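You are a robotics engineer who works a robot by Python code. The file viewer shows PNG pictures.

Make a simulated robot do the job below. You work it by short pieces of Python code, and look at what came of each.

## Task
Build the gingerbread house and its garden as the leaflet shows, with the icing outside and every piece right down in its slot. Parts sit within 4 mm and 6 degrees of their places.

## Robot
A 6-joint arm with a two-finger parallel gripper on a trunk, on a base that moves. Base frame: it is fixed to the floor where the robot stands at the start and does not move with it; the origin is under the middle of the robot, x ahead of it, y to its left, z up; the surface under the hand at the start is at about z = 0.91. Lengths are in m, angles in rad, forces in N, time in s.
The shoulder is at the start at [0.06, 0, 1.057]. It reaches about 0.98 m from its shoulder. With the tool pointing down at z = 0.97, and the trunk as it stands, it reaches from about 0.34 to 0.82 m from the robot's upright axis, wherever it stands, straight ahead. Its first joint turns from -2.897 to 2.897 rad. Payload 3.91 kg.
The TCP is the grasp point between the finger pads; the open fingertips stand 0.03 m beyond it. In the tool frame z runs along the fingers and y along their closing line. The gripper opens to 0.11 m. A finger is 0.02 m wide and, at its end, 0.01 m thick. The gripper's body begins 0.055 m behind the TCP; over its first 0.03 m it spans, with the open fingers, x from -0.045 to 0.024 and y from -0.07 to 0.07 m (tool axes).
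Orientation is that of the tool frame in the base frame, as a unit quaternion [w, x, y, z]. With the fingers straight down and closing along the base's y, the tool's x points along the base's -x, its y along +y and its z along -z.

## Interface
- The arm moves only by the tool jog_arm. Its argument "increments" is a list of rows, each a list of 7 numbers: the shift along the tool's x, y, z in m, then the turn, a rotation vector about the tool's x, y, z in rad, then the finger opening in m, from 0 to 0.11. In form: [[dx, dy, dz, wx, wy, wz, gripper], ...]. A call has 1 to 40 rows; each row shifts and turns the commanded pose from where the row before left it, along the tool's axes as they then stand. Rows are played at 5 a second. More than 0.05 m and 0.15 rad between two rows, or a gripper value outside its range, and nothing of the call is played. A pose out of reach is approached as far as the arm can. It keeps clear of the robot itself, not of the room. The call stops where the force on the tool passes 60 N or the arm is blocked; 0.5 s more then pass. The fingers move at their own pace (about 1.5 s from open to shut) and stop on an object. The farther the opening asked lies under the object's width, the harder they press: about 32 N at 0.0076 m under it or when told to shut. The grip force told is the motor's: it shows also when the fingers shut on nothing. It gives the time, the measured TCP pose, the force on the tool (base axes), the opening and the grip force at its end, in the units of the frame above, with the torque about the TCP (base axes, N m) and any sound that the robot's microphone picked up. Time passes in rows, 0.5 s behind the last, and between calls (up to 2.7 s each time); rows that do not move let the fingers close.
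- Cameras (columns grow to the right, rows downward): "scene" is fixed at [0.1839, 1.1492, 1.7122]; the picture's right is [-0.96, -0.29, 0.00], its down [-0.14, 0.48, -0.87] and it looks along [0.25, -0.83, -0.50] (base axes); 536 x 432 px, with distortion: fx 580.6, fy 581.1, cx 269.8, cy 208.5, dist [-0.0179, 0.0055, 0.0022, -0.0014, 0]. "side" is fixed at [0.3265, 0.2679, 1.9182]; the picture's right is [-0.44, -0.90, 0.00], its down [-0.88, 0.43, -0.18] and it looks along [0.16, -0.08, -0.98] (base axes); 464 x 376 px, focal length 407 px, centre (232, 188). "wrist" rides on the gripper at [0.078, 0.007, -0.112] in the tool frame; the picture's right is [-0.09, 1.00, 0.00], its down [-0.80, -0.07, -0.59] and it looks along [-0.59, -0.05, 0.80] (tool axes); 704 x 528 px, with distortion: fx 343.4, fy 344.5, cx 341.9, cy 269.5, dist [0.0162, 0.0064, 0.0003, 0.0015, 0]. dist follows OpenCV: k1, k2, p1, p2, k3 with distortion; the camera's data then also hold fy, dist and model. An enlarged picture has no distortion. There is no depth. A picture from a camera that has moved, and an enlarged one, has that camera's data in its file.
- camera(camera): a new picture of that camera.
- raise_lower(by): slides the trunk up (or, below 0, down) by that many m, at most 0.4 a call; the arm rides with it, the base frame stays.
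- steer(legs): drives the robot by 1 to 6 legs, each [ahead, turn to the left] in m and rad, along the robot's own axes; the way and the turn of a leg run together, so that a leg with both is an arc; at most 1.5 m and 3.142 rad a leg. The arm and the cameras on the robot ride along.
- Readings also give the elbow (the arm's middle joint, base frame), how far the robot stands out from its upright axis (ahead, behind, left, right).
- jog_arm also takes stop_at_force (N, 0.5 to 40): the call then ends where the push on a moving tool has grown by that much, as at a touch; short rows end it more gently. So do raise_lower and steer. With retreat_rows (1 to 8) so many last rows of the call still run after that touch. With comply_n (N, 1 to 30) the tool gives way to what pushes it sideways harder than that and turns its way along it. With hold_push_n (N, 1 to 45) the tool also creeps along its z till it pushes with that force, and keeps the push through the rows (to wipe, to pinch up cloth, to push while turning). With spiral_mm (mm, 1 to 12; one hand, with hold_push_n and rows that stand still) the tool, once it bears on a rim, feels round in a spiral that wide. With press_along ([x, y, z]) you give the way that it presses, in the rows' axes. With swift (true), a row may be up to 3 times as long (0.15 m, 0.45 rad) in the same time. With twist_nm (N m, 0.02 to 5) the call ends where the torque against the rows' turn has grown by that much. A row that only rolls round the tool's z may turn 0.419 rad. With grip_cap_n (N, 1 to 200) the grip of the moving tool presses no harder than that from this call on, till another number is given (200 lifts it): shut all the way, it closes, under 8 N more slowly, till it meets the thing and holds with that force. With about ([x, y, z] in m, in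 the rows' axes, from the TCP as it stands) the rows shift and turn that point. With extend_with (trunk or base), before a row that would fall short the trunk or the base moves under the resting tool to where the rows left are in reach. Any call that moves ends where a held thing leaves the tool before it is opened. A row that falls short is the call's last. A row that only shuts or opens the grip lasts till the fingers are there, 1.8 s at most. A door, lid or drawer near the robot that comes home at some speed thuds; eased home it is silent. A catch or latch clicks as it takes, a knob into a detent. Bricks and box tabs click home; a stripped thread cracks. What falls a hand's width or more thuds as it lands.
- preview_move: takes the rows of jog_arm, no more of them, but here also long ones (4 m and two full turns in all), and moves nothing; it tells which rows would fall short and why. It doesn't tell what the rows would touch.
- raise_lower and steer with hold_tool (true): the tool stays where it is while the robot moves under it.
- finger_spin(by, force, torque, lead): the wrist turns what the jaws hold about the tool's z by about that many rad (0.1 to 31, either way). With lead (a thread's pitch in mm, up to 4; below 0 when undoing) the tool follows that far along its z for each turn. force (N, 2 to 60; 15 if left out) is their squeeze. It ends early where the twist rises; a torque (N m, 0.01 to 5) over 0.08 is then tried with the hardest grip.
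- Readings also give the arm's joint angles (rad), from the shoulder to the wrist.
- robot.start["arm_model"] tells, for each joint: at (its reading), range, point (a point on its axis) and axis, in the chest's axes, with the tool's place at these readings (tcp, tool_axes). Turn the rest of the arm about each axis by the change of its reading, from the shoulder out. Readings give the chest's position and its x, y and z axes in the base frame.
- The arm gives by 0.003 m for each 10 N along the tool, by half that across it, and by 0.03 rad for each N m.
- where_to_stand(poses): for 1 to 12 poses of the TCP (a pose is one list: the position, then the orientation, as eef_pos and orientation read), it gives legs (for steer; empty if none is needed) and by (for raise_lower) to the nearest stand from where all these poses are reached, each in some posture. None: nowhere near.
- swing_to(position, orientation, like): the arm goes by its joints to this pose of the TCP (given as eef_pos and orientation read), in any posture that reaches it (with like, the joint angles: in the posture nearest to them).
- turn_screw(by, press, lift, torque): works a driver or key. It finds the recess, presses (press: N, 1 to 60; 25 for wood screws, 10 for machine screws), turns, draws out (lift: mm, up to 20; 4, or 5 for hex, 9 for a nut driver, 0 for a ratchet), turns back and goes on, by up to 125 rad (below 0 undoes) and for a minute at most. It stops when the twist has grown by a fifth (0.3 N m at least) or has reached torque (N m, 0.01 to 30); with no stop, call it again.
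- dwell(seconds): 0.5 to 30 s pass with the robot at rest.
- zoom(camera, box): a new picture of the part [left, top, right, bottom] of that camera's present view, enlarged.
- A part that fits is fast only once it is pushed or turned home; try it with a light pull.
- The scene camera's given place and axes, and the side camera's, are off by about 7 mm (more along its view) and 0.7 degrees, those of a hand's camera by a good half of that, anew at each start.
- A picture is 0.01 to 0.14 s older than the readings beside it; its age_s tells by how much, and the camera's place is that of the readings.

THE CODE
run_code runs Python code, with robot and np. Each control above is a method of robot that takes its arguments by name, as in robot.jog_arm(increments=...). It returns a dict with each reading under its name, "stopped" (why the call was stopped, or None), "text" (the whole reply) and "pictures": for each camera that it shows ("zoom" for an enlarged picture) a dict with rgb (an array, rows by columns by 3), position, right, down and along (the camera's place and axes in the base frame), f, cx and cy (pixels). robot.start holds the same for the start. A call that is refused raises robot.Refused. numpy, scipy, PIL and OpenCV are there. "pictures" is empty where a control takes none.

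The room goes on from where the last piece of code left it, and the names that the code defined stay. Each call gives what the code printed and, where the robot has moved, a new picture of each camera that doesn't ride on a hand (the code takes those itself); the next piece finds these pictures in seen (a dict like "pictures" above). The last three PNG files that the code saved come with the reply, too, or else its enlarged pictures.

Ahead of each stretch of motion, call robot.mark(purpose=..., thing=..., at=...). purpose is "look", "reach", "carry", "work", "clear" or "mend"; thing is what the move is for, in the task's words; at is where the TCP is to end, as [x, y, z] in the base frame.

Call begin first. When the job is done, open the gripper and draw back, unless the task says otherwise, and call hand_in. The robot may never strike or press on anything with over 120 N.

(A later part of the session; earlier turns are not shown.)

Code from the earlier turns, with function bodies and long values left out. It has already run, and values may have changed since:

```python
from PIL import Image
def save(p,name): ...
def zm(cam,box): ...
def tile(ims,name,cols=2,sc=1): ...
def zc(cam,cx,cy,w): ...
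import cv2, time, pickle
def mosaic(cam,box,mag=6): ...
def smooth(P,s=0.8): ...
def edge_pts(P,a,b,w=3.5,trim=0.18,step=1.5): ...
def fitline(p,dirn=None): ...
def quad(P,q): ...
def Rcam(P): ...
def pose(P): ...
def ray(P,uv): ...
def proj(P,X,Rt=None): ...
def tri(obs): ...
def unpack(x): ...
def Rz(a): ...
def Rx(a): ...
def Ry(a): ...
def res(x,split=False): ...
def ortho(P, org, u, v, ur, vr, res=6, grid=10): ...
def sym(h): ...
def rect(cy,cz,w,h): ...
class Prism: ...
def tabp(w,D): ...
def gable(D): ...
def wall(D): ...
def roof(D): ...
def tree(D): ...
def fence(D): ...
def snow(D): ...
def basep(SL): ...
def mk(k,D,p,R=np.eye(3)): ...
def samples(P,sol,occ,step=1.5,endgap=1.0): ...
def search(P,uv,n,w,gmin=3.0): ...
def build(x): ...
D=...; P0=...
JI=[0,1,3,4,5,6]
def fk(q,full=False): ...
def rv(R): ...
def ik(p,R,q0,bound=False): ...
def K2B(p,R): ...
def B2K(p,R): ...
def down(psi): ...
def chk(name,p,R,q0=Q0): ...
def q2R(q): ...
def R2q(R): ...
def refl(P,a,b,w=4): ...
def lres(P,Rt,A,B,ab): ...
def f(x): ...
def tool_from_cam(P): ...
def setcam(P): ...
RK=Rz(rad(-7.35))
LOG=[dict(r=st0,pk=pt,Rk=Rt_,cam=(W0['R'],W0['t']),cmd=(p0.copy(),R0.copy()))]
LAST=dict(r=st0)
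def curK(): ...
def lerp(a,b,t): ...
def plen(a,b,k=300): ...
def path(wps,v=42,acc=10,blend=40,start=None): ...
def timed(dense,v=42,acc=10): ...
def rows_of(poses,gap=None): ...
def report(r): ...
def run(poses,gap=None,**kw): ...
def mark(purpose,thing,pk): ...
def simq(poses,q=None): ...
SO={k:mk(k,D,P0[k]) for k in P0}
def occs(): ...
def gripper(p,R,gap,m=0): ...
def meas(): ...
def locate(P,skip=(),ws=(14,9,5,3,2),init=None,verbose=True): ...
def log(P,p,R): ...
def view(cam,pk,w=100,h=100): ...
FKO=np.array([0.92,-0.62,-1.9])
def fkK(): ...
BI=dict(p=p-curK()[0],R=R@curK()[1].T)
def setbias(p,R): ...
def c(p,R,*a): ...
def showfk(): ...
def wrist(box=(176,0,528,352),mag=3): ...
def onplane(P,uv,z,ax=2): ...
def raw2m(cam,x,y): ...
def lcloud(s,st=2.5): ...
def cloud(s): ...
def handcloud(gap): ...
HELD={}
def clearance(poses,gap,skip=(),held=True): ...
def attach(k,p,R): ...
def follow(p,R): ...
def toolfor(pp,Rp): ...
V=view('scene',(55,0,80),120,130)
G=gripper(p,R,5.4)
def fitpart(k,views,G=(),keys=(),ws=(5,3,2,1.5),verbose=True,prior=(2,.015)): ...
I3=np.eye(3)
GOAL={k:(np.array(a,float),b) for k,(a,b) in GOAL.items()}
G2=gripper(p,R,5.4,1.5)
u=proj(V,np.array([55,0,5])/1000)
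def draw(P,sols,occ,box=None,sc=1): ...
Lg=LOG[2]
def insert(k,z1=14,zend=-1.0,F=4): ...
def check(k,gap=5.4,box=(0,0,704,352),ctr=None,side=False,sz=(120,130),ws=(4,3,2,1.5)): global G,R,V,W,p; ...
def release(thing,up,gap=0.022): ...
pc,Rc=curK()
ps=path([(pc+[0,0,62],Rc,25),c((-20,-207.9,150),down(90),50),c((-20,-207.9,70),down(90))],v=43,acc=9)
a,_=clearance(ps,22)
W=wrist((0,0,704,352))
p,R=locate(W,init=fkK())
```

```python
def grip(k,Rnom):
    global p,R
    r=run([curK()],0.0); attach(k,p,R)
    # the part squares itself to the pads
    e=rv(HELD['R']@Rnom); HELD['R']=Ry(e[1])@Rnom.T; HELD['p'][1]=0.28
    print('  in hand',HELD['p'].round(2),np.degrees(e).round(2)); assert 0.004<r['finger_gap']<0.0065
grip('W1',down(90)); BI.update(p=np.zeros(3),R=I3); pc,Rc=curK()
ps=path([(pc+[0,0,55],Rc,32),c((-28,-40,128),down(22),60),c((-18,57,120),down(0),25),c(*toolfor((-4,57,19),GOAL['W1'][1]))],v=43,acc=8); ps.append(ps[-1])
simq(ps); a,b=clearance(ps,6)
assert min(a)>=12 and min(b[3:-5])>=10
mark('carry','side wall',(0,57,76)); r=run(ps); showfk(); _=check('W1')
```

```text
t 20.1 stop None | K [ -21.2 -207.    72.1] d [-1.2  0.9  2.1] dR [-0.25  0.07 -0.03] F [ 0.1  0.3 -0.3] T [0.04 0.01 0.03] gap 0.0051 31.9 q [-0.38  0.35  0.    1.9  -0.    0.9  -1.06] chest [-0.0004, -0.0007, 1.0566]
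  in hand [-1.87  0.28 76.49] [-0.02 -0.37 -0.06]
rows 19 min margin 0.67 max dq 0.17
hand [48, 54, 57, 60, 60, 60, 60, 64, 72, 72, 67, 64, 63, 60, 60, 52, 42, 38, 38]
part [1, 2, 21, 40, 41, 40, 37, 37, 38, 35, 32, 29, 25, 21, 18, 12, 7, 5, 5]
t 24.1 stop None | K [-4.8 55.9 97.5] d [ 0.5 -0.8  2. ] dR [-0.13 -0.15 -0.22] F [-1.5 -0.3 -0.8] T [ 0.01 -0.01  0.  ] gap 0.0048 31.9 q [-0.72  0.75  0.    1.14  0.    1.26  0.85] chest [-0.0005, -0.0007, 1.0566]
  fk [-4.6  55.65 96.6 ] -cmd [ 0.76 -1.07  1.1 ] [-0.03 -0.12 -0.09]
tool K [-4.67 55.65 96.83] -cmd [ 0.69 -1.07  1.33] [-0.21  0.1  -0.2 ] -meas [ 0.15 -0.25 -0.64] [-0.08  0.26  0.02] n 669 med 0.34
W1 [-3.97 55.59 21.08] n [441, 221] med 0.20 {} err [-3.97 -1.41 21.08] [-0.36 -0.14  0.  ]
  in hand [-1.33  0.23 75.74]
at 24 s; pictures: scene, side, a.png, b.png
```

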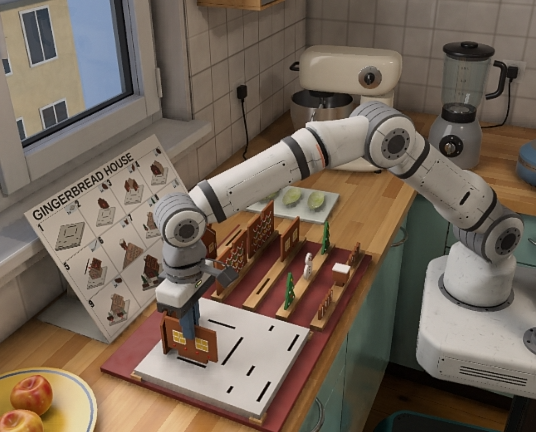

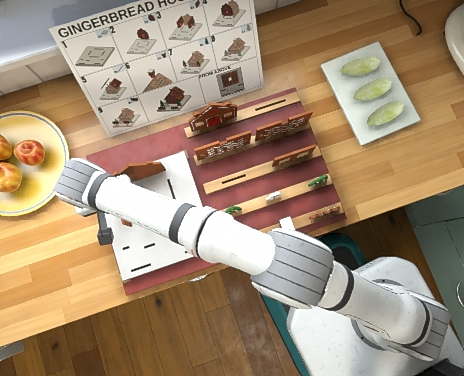

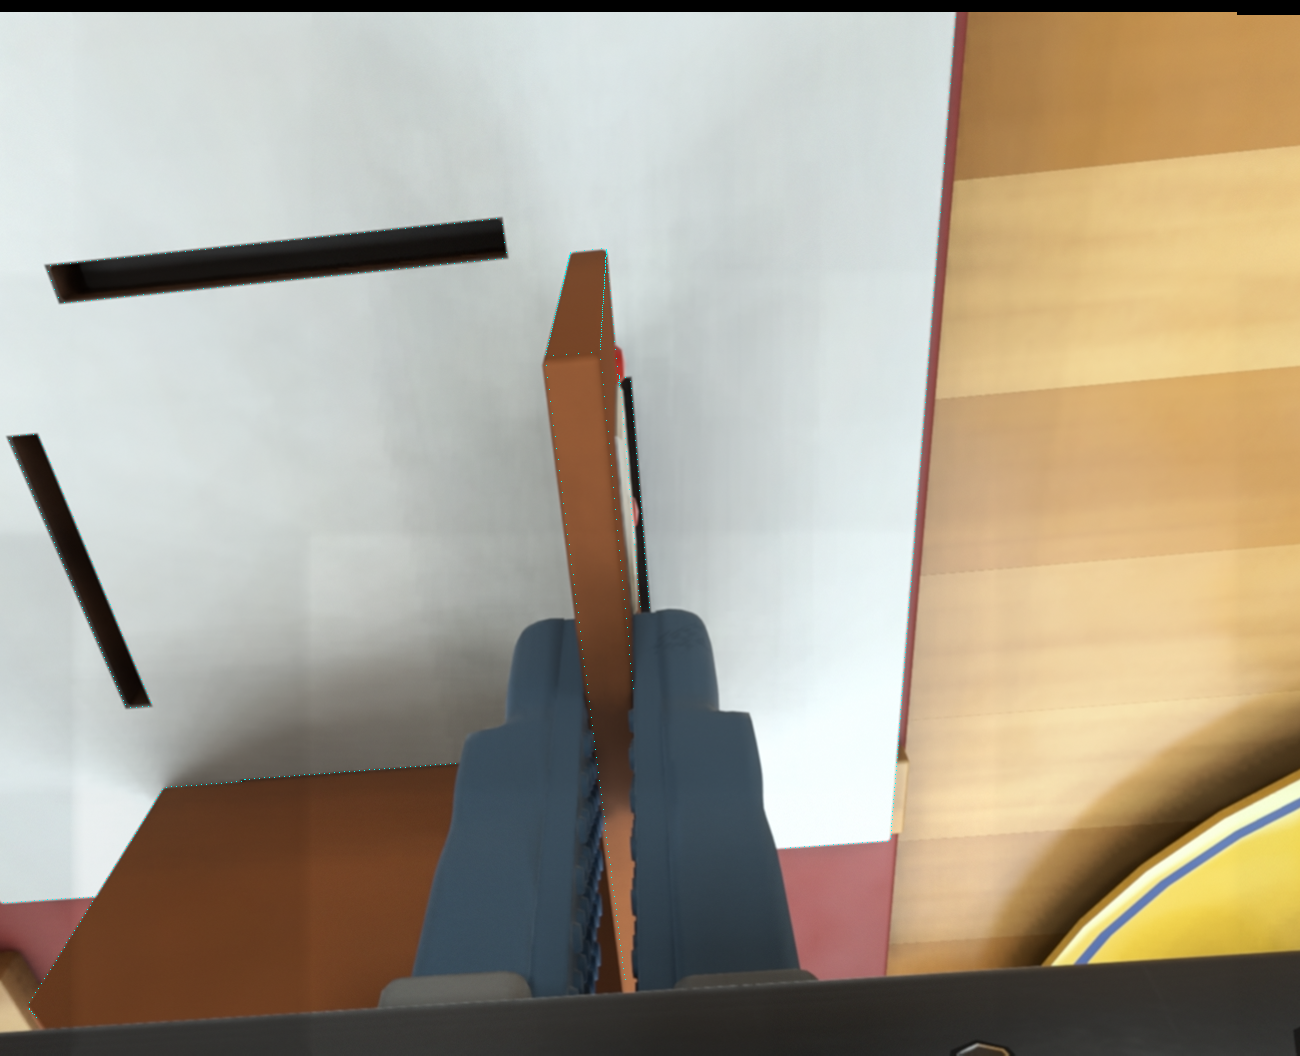

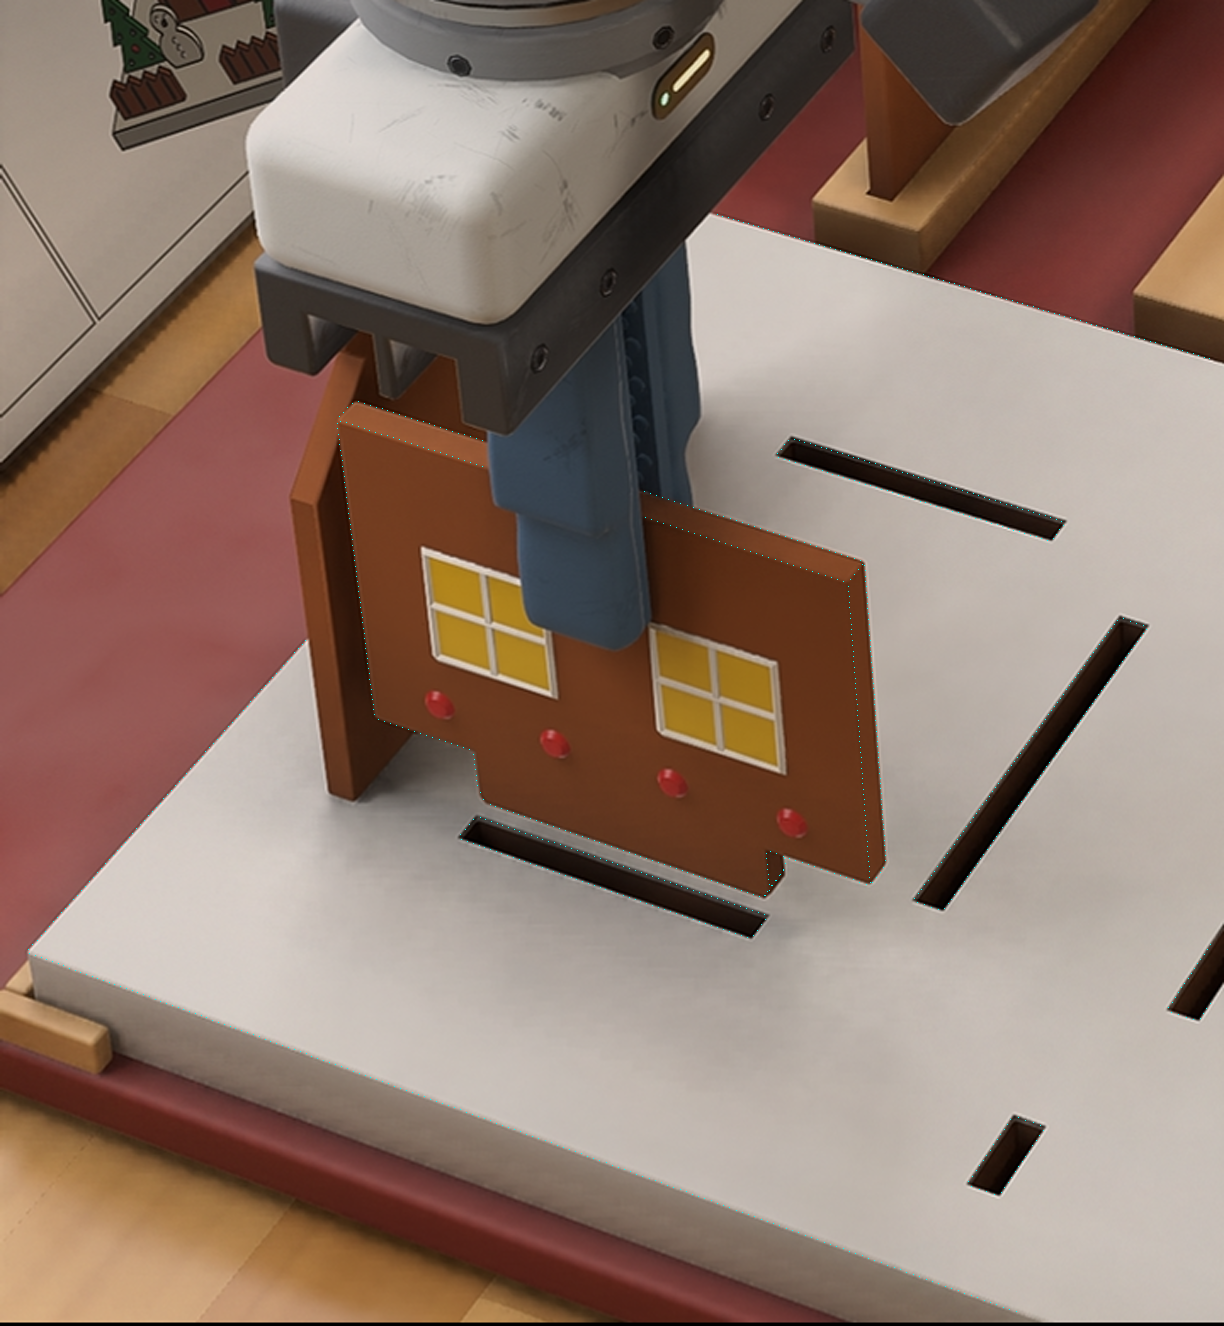

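```python
def align(k,z=14,v=3):
    g,Rg=GOAL[k]; ps=path([c(*toolfor(g+[0,0,z],Rg))],v=v,acc=3); r=run(ps,stop_at_force=4); showfk(); return r
r=align('W1'); _=check('W1')
def qerr(L):
    q=np.array(L['r']['joint angles']); qc=ik(L['cmd'][0]-RK@FKO/1000,L['cmd'][1],q)[0]; qv=ik(*K2B(L['pk']-FKO,L['Rk']),q)[0]; return (q-qc)[JI]*1000,(qv-qc)[JI]*1000
for L in LOG: print(L['r']['time_s'],*[x.round(1) for x in qerr(L)])
```

```text
t 25.3 stop None | K [-2.1 57.9 89.4] d [-0.8  0.2  1. ] dR [ 0.07 -0.03 -0.1 ] F [-0.4  0.   0.1] T [-0.01 -0.02  0.  ] gap 0.0048 31.8 q [-0.72  0.77  0.    1.13  0.01  1.24  0.84] chest [-0.0003, -0.0005, 1.0566]
  fk [-1.12 57.64 89.1 ] -cmd [ 0.09 -0.02  0.68] [ 0.03 -0.13 -0.05]
tool K [-1.7  58.4  88.95] -cmd [-0.49  0.74  0.53] [-0.21  0.05 -0.16] -meas [ 0.35  0.53 -0.43] [-0.28  0.09 -0.06] n 598 med 0.32
W1 [-0.98 58.7  13.2 ] n [435, 285] med 0.33 {} err [-0.98  1.7  13.2 ] [ 0.18  0.14 -0.12]
  in hand [-1.47  0.1  75.73]
0.0 [ 0.  -0.4  0.7  0.1 -1.  -0.1] [-0.6  1.9 -1.8 -1.1  3.6  1.5]
4.0 [-0.4 -4.1  3.3  2.1 -2.9 -0.8] [ 0.2 -3.4  2.3  3.9 -1.1 -1. ]
6.4 [-2.   2.7 -3.2  2.1  5.6 -0.3] [ 0.5  1.  -4.4  6.7  6.7 -1.7]
13.3 [-0.1 -1.7  4.5  0.1 -5.   0.9] [ 1.4 -1.9  6.7  0.7 -6.   1.4]
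15.5 [-0.8  1.3 -3.5 -2.3  1.5  1.6] [-0.3  0.7 -1.5 -1.4  1.3  3.8]
19.4 [ 2.  -0.4 -2.  -2.9  5.7  1.5] [-0.5 -2.6  0.4 -7.5  5.1  6.3]
24.1 [ 1.3 -2.2  1.1 -2.1  0.2  1. ] [ 1.5  0.5 -4.6 -1.1  8.   2.3]
25.3 [-0.3 -1.6  1.  -1.5 -1.4  1.6] [-1.8  2.4 -5.9 -1.8  6.8  5.2]
at 25 s; pictures: scene, side, a.png, b.png
```

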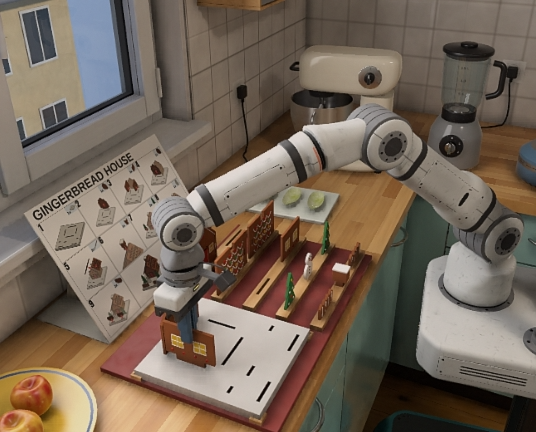

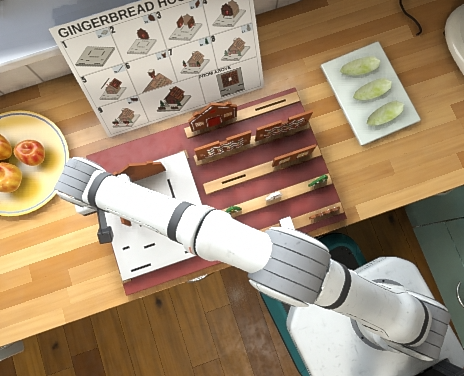

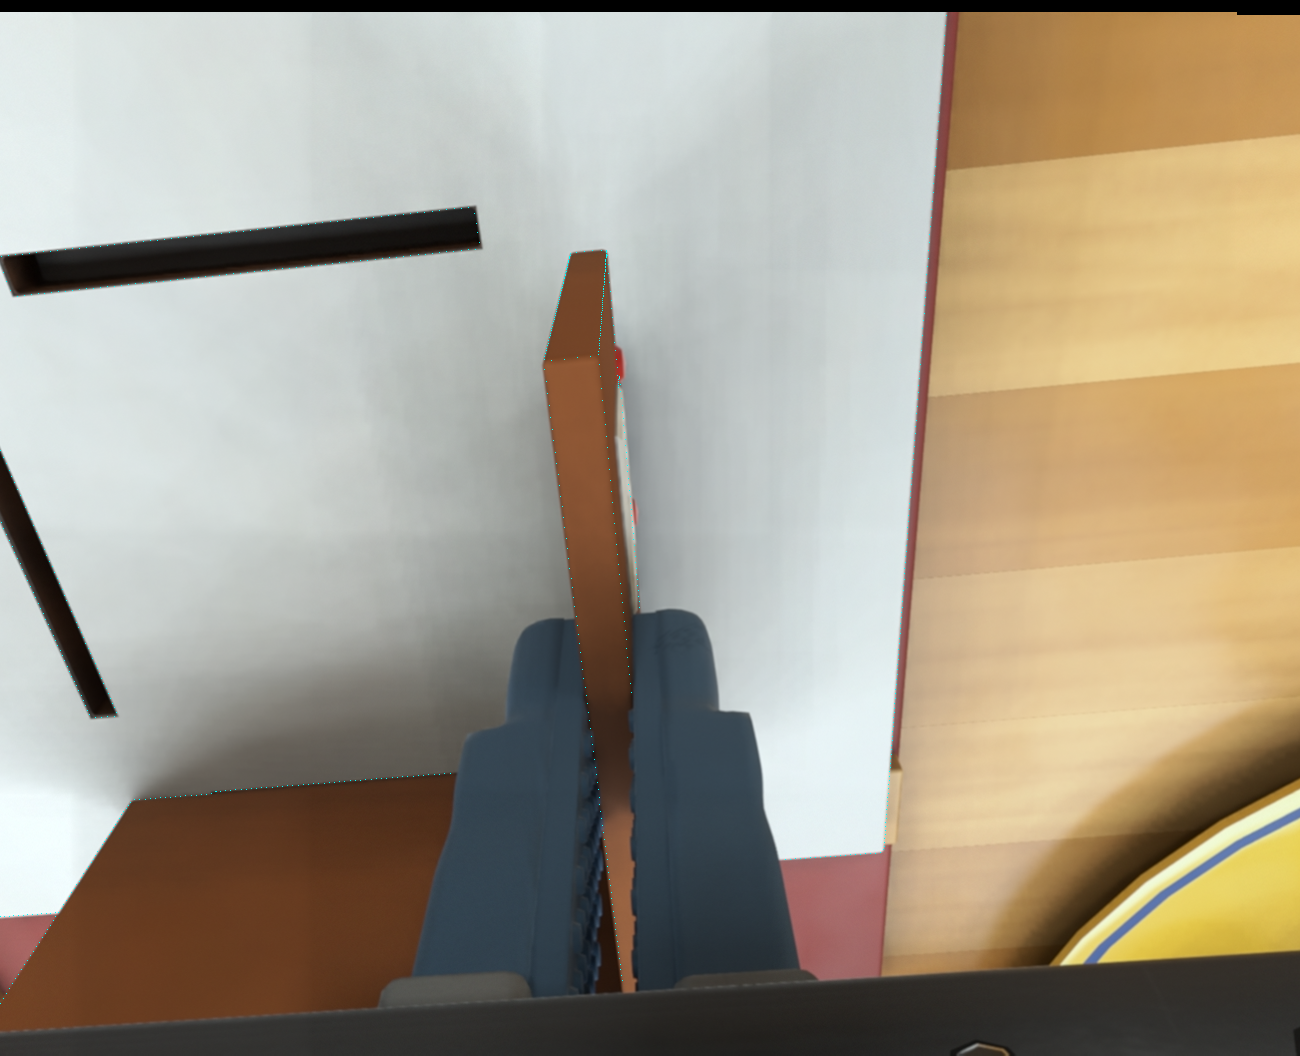

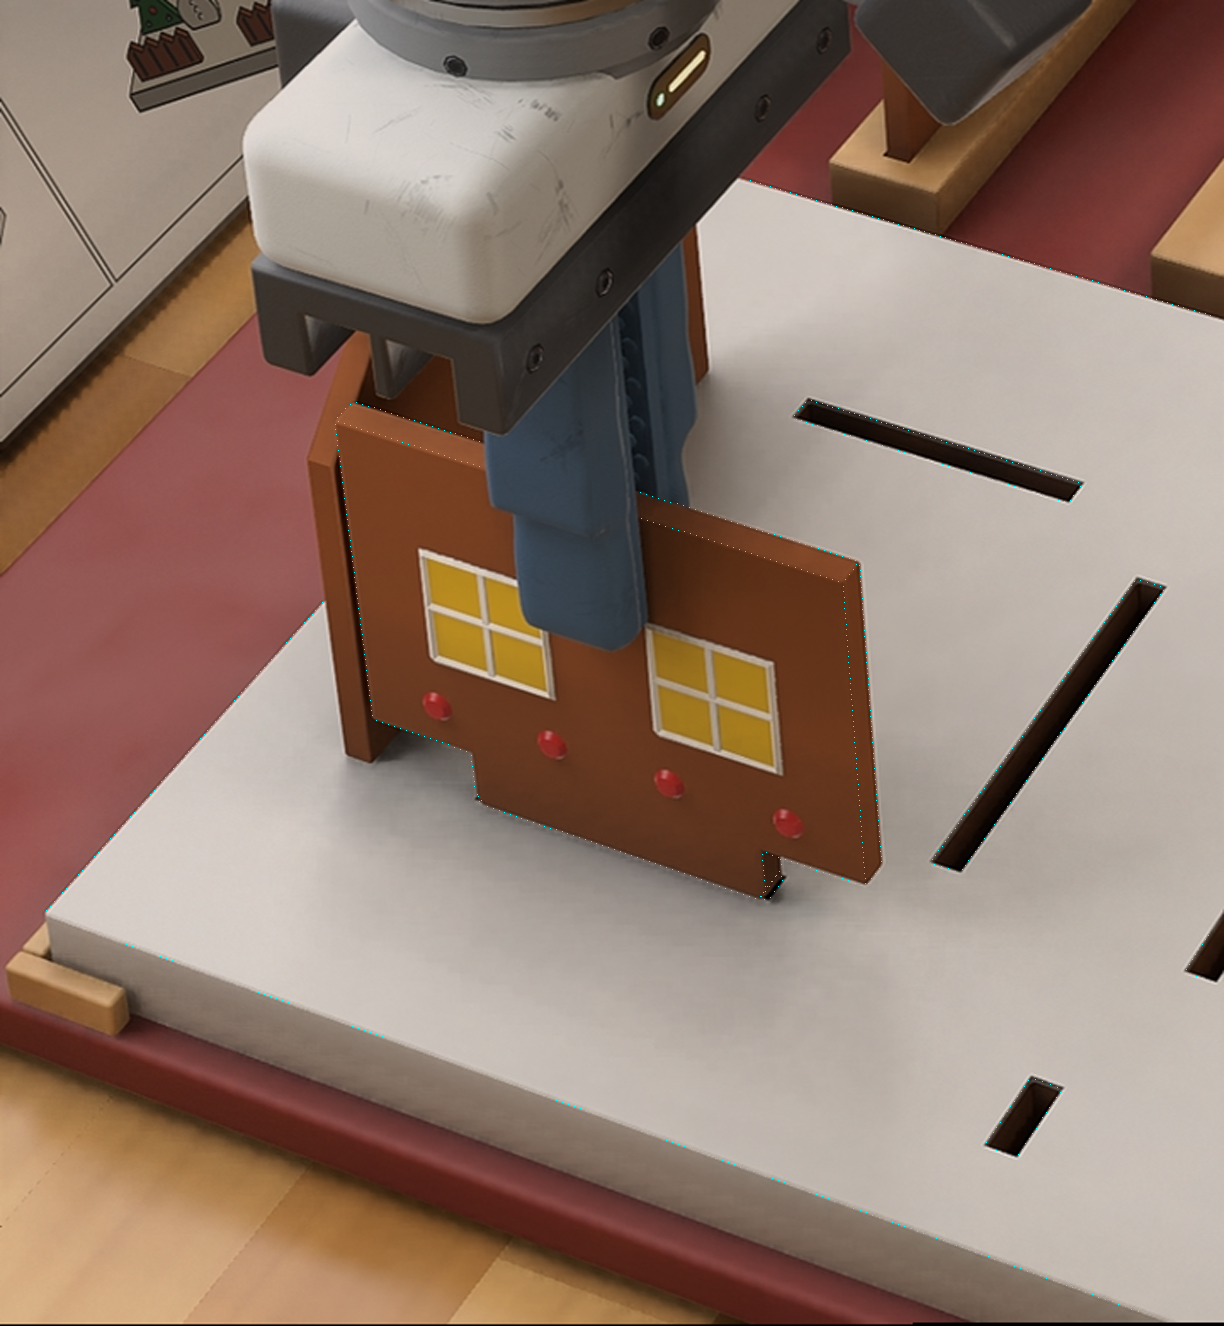

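```python
r=align('W1',13); _=check('W1')
for L in LOG[-3:]: print(L['r']['time_s'],L['r']['joint angles'],L['r']['robot x, y, heading'],L['r']['chest axes'],L['r']['elbow'],*[x.round(1) for x in qerr(L)])
```

```text
t 26.2 stop None | K [-0.7 56.5 90.7] d [-0.3  0.3  2.5] dR [ 0.25  0.11 -0.22] F [ 0.2  0.8 -1. ] T [-0.03 -0.   -0.02] gap 0.0048 32.2 q [-0.72  0.76  0.    1.13  0.01  1.24  0.84] chest [-0.0004, -0.0007, 1.0566]
  fk [ 0.17 56.08 89.71] -cmd [ 0.58 -0.12  1.5 ] [ 0.26 -0.03 -0.11]
tool K [-0.4  56.55 89.07] -cmd [0.01 0.36 0.86] [-0.03  0.19 -0.27] -meas [ 0.27  0.01 -1.61] [-0.28  0.08 -0.05] n 629 med 0.33
W1 [ 0.24 56.86 13.41] n [439, 282] med 0.32 {} err [ 0.24 -0.14 13.41] [ 0.24  0.17 -0.17]
  in hand [-1.39  0.12 75.65]
24.1 [-0.723, 0.752, 0.0, 1.136, 0.003, 1.257, 0.852] [-0.0, -0.0002, 0.001] [[1.0, 0.0, -0.0001], [0.0, 1.0, 0.0], [0.0001, 0.0, 1.0]] [0.2861, 0.1994, 1.3253] [ 1.3 -2.2  1.1 -2.1  0.2  1. ] [ 1.5  0.5 -4.6 -1.1  8.   2.3]
25.3 [-0.719, 0.766, 0.0, 1.131, 0.01, 1.244, 0.845] [-0.0, -0.0002, 0.001] [[1.0, 0.0, -0.0003], [0.0, 1.0, -0.0002], [0.0003, 0.0002, 1.0]] [0.2864, 0.201, 1.3197] [-0.3 -1.6  1.  -1.5 -1.4  1.6] [-1.8  2.4 -5.9 -1.8  6.8  5.2]
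26.2 [-0.716, 0.764, 0.0, 1.133, 0.01, 1.243, 0.841] [-0.0, -0.0002, 0.001] [[1.0, 0.0, -0.0002], [0.0, 1.0, 0.0], [0.0002, 0.0, 1.0]] [0.2903, 0.1984, 1.3166] [ 1.6 -2.4  0.4  2.7 -1.7 -0.5] [ 0.3  1.8 -5.7  2.2  6.4  3.7]
at 26 s; pictures: scene, side, a.png, b.png
```

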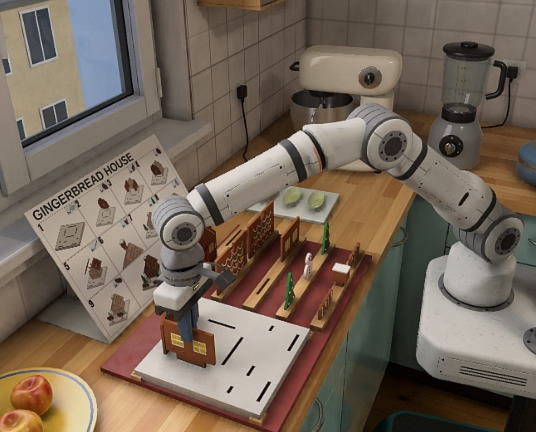

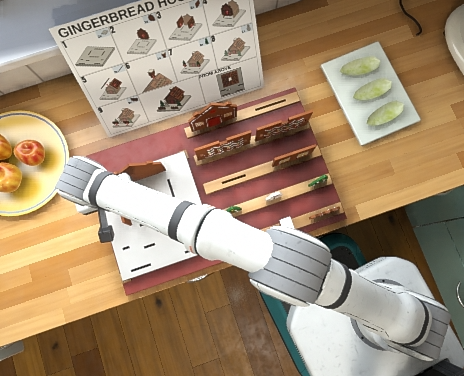

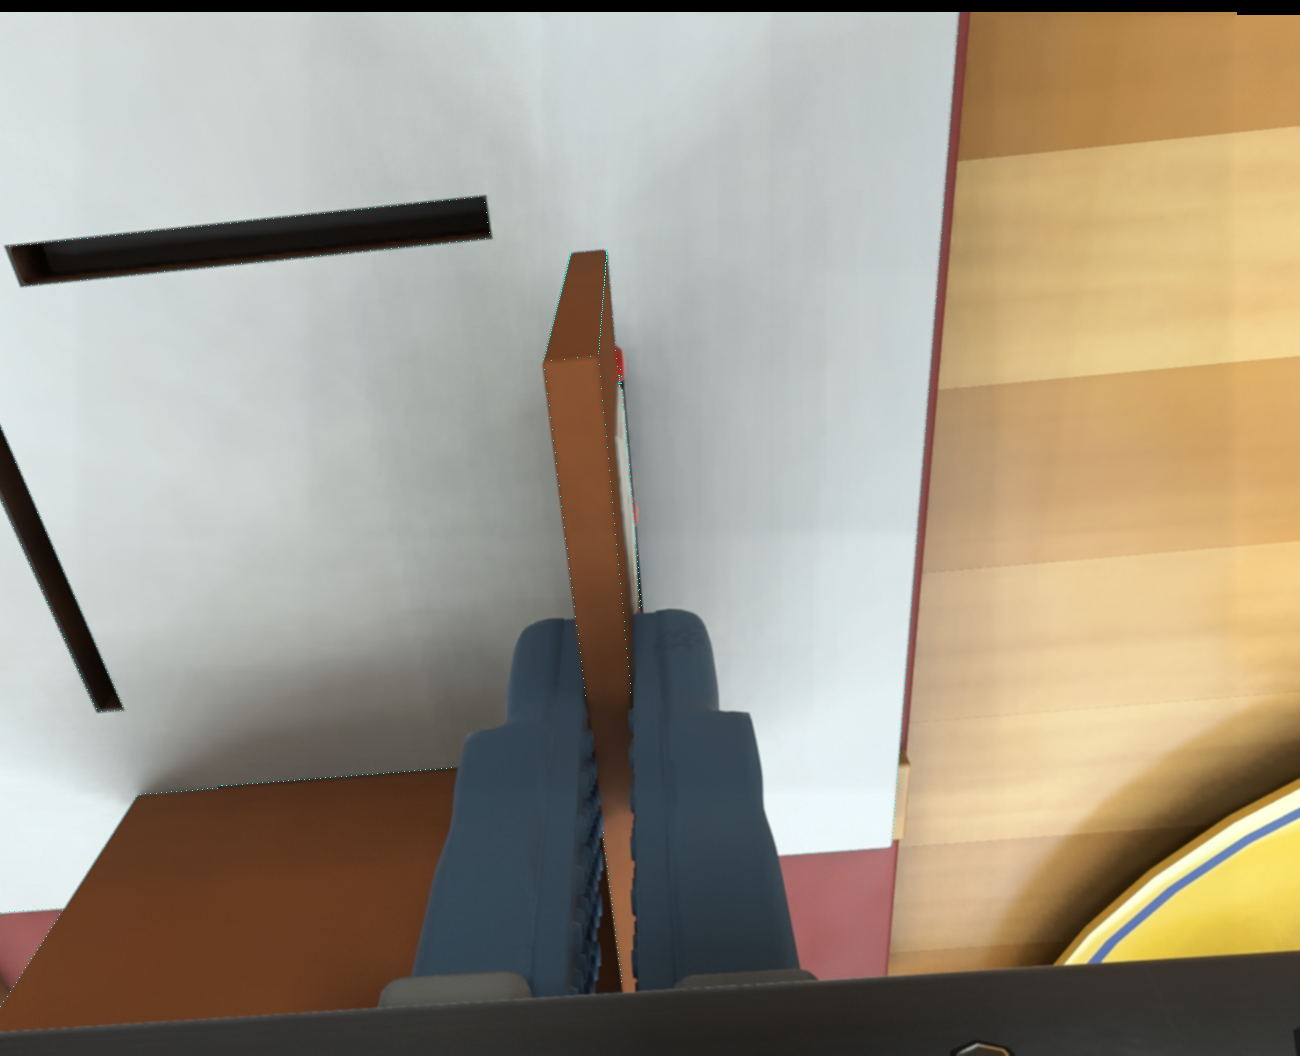

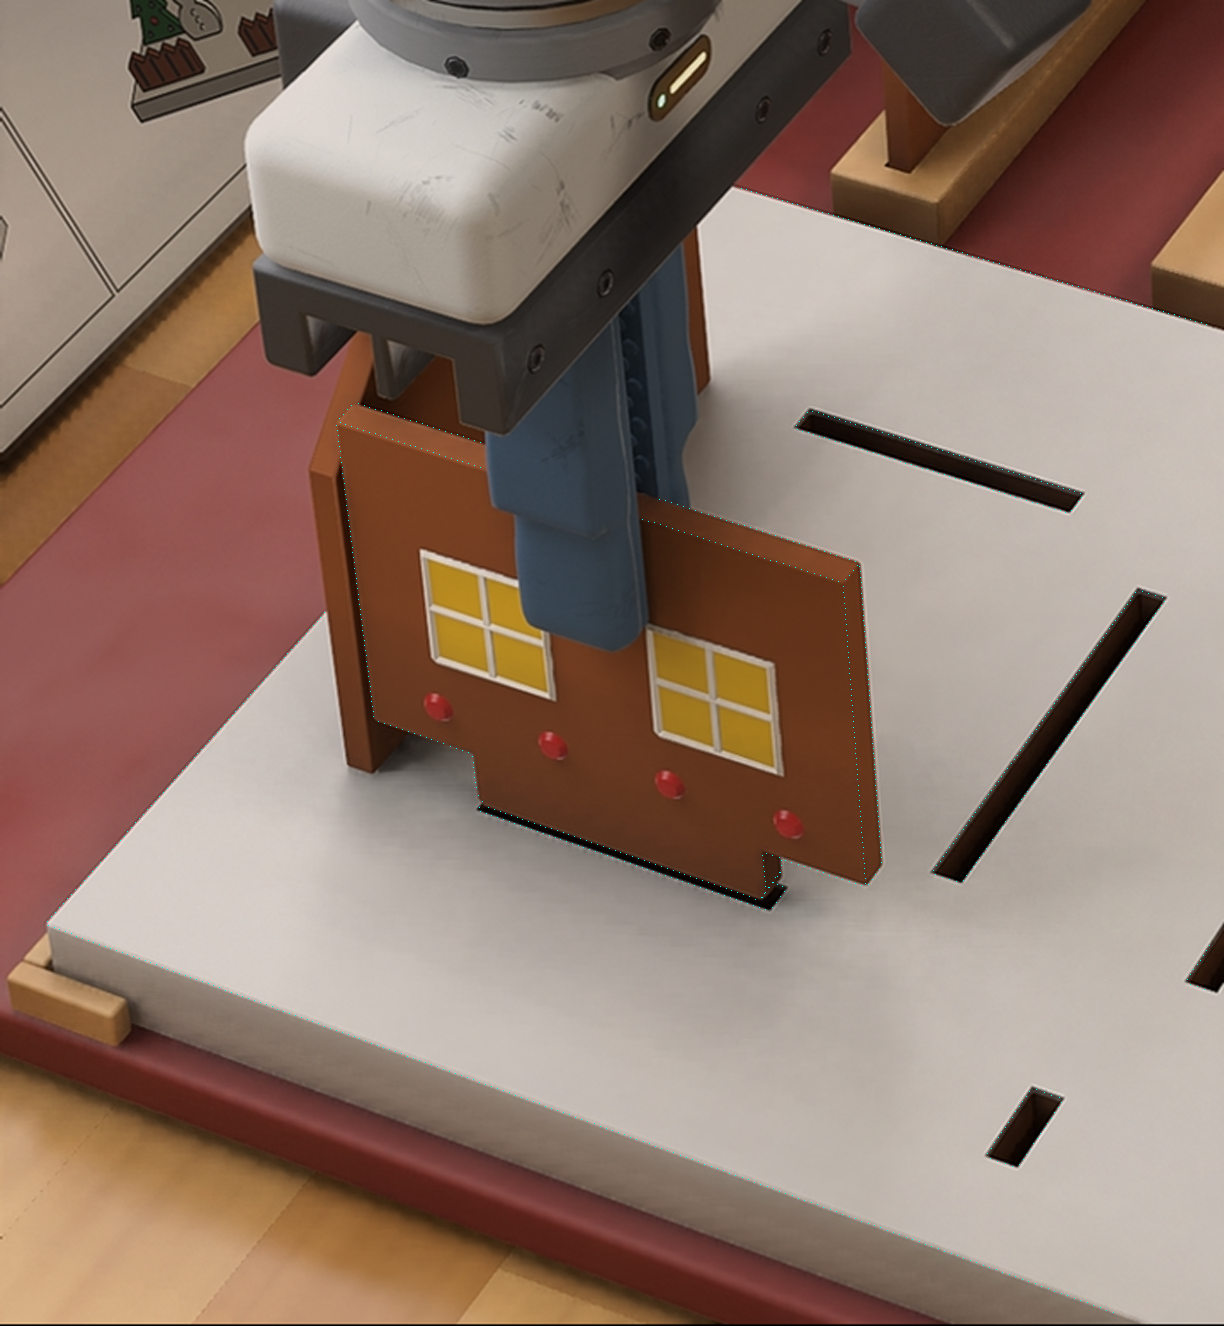

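```python
def lower(k,dxy=(0,0),over=0.8,F=4):
    pc,Rc=curK(); h=SO[k].p[2]-GOAL[k][0][2]+over; d=np.r_[dxy,0]
    n=int(np.ceil((h-3)/2.5)); zs=[0.8,1.8,3]+list(3+(h-3)*(np.arange(n)+1)/n)
    r=run([(pc+d-[0,0,z],Rc) for z in zs],stop_at_force=F); showfk(); return r
r=lower('W1'); _=check('W1')
```

```text
t 28.0 stop None | K [-1.3 56.2 78.1] d [-0.9  0.1  4.1] dR [ 0.26 -0.12 -0.1 ] F [-1.1  0.3  3.3] T [ 0.   -0.09 -0.04] gap 0.0048 32.0 q [-0.72  0.77  0.    1.15  0.01  1.21  0.84] chest [-0.0007, -0.0007, 1.0566]
  fk [-0.5  56.29 76.12] -cmd [-0.09  0.09  2.12] [ 0.25 -0.04 -0.3 ]
tool K [-1.4  56.8  76.32] -cmd [-0.99  0.61  2.32] [-0.01  0.11 -0.29] -meas [-0.07  0.56 -1.76] [-0.28  0.23 -0.18] n 569 med 0.33
W1 [-0.72 57.18  0.68] n [327, 233] med 0.26 {} err [-0.72  0.18  0.68] [ 0.3   0.12 -0.17]
  in hand [-1.33  0.15 75.64]
at 28 s; pictures: scene, side, a.png, b.png
```

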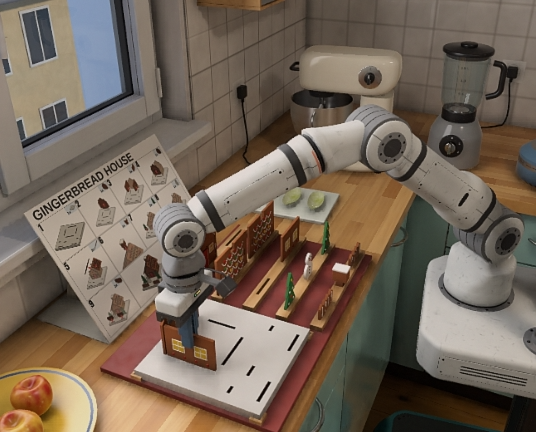

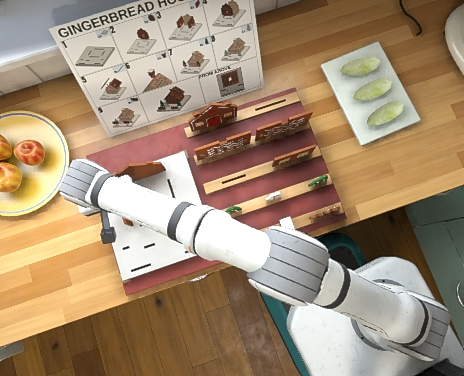

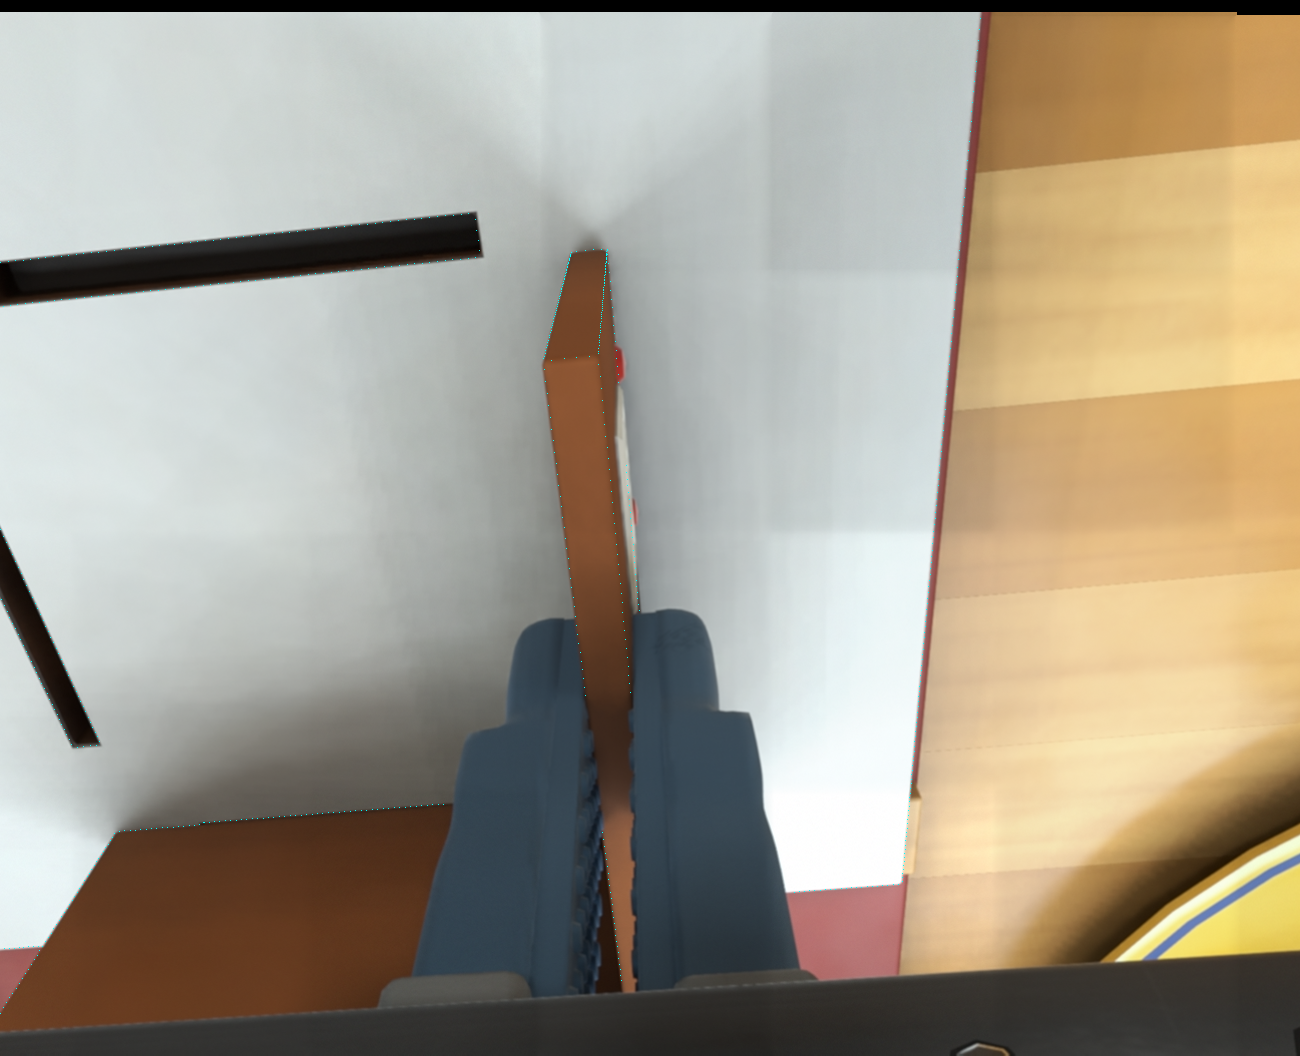

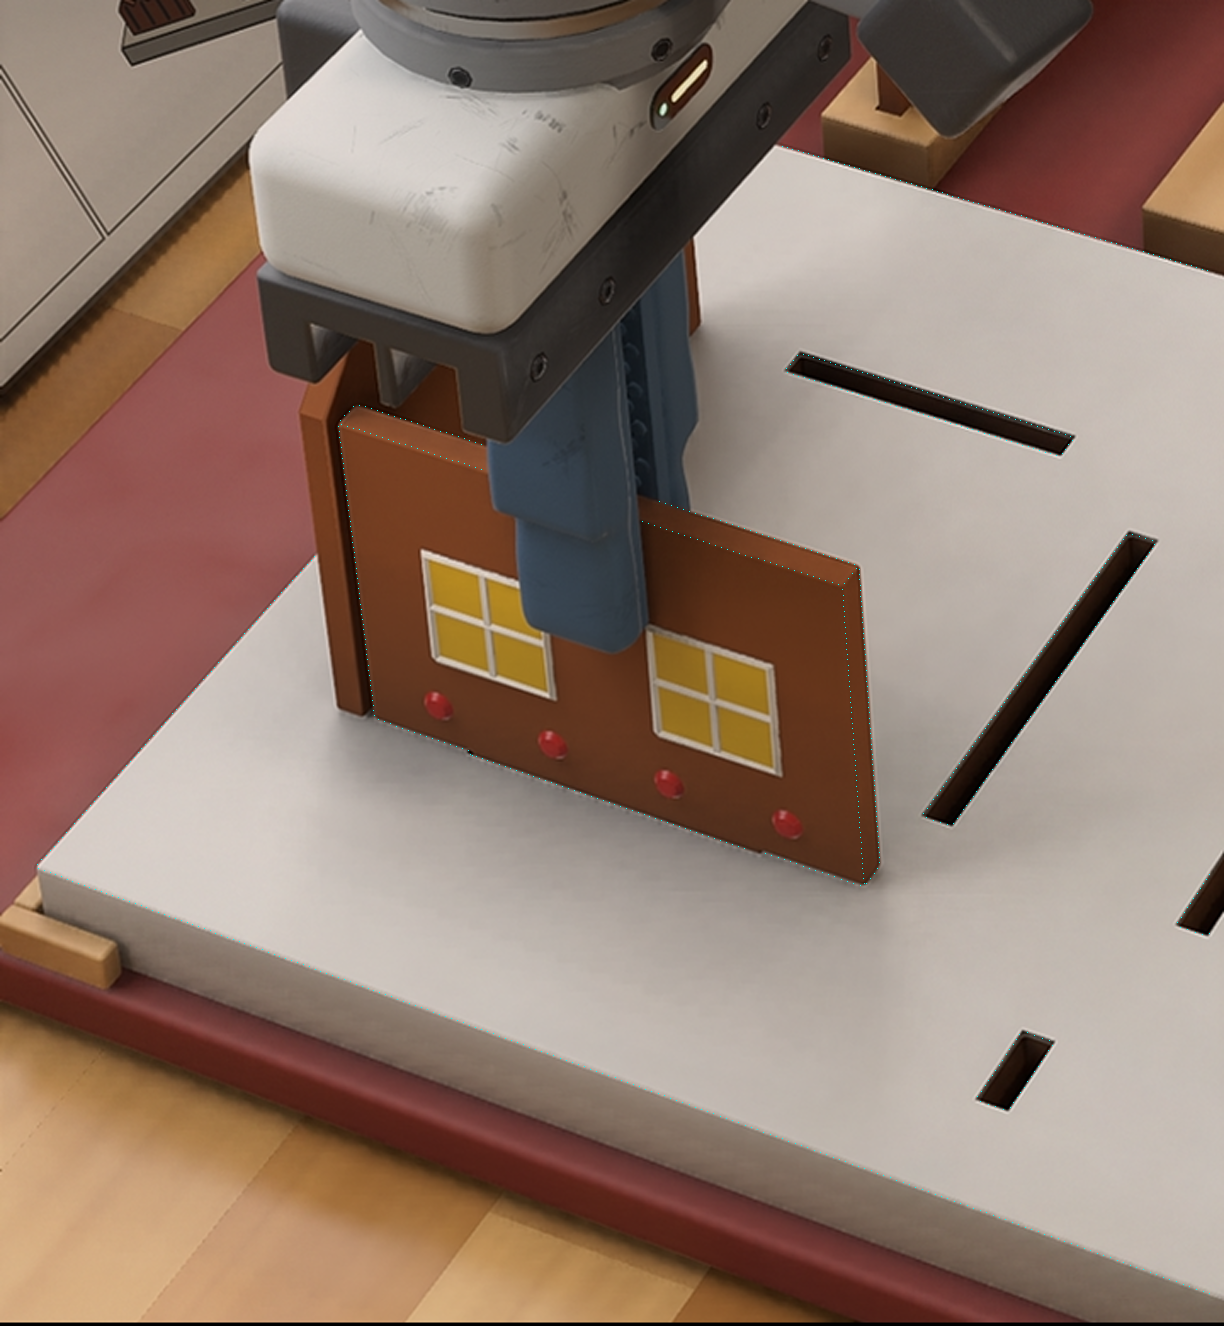

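```python
B0=np.array([-0.2,0,0.7])
def nobias(): BI.update(p=B0.copy(),R=I3)
def look(gap=22):
    global W,p,R
    W=wrist((0,0,704,352)); p,R=locate(W,init=fkK()); log(W,p,R); setbias(p,R)
    Image.fromarray(draw(W,SO.values(),occs()+gripper(p,R,gap),(400,0,1700,1056))).save('a.png')
release('side wall',[0,0,50]); nobias(); pc,Rc=curK()
ps=path([(pc+[0,0,55],Rc,22),c((-20,-40,135),down(-20),40),c((-20,-358,135),down(-90),32),c((-20.2,-358,70.5),down(-90))],v=43,acc=8)
simq(ps); a,_=clearance(ps,22)
assert min(a)>=7 and LAST['r']['finger_gap']>0.018
mark('reach','side wall',(-20,-358,70)); r=run(ps); showfk(); look()
```

```text
t 29.0 stop None | K [-1.5 57.9 75.6] d [-1.   1.8  1.6] dR [ 0.26 -0.12 -0.1 ] F [-0.   0.3  0.6] T [ 0.04 -0.01 -0.01] gap 0.0219 0.0 q [-0.72  0.77  0.    1.16  0.01  1.21  0.84] chest [-0.0005, -0.0006, 1.0566]
rows 19 min margin 0.50 max dq 0.14
hand [7, 7, 12, 30, 39, 51, 54, 68, 56, 54, 54, 53, 43, 41, 36, 14, 8, 7, 7]
t 33.1 stop None | K [ -20.3 -356.3   72.2] d [-0.3  1.7  2.4] dR [-0.08 -0.09 -0.03] F [-0.5 -0.5 -0.2] T [-0.02 -0.02 -0.01] gap 0.0219 0.1 q [-0.07  0.24  0.    2.07 -0.    0.84  1.78] chest [-0.0004, -0.0007, 1.0566]
  fk [ -20.01 -358.06   69.65] -cmd [-0.01 -0.06 -0.15] [-0.08  0.   -0.09]
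tool K [ -19.94 -358.29   70.67] -cmd [ 0.06 -0.29  0.87] [ 0.11  0.02 -0.18] -meas [ 0.38 -2.02 -1.51] [ 0.19  0.1  -0.15] n 798 med 0.42
at 33 s; pictures: scene, side, a.png
```

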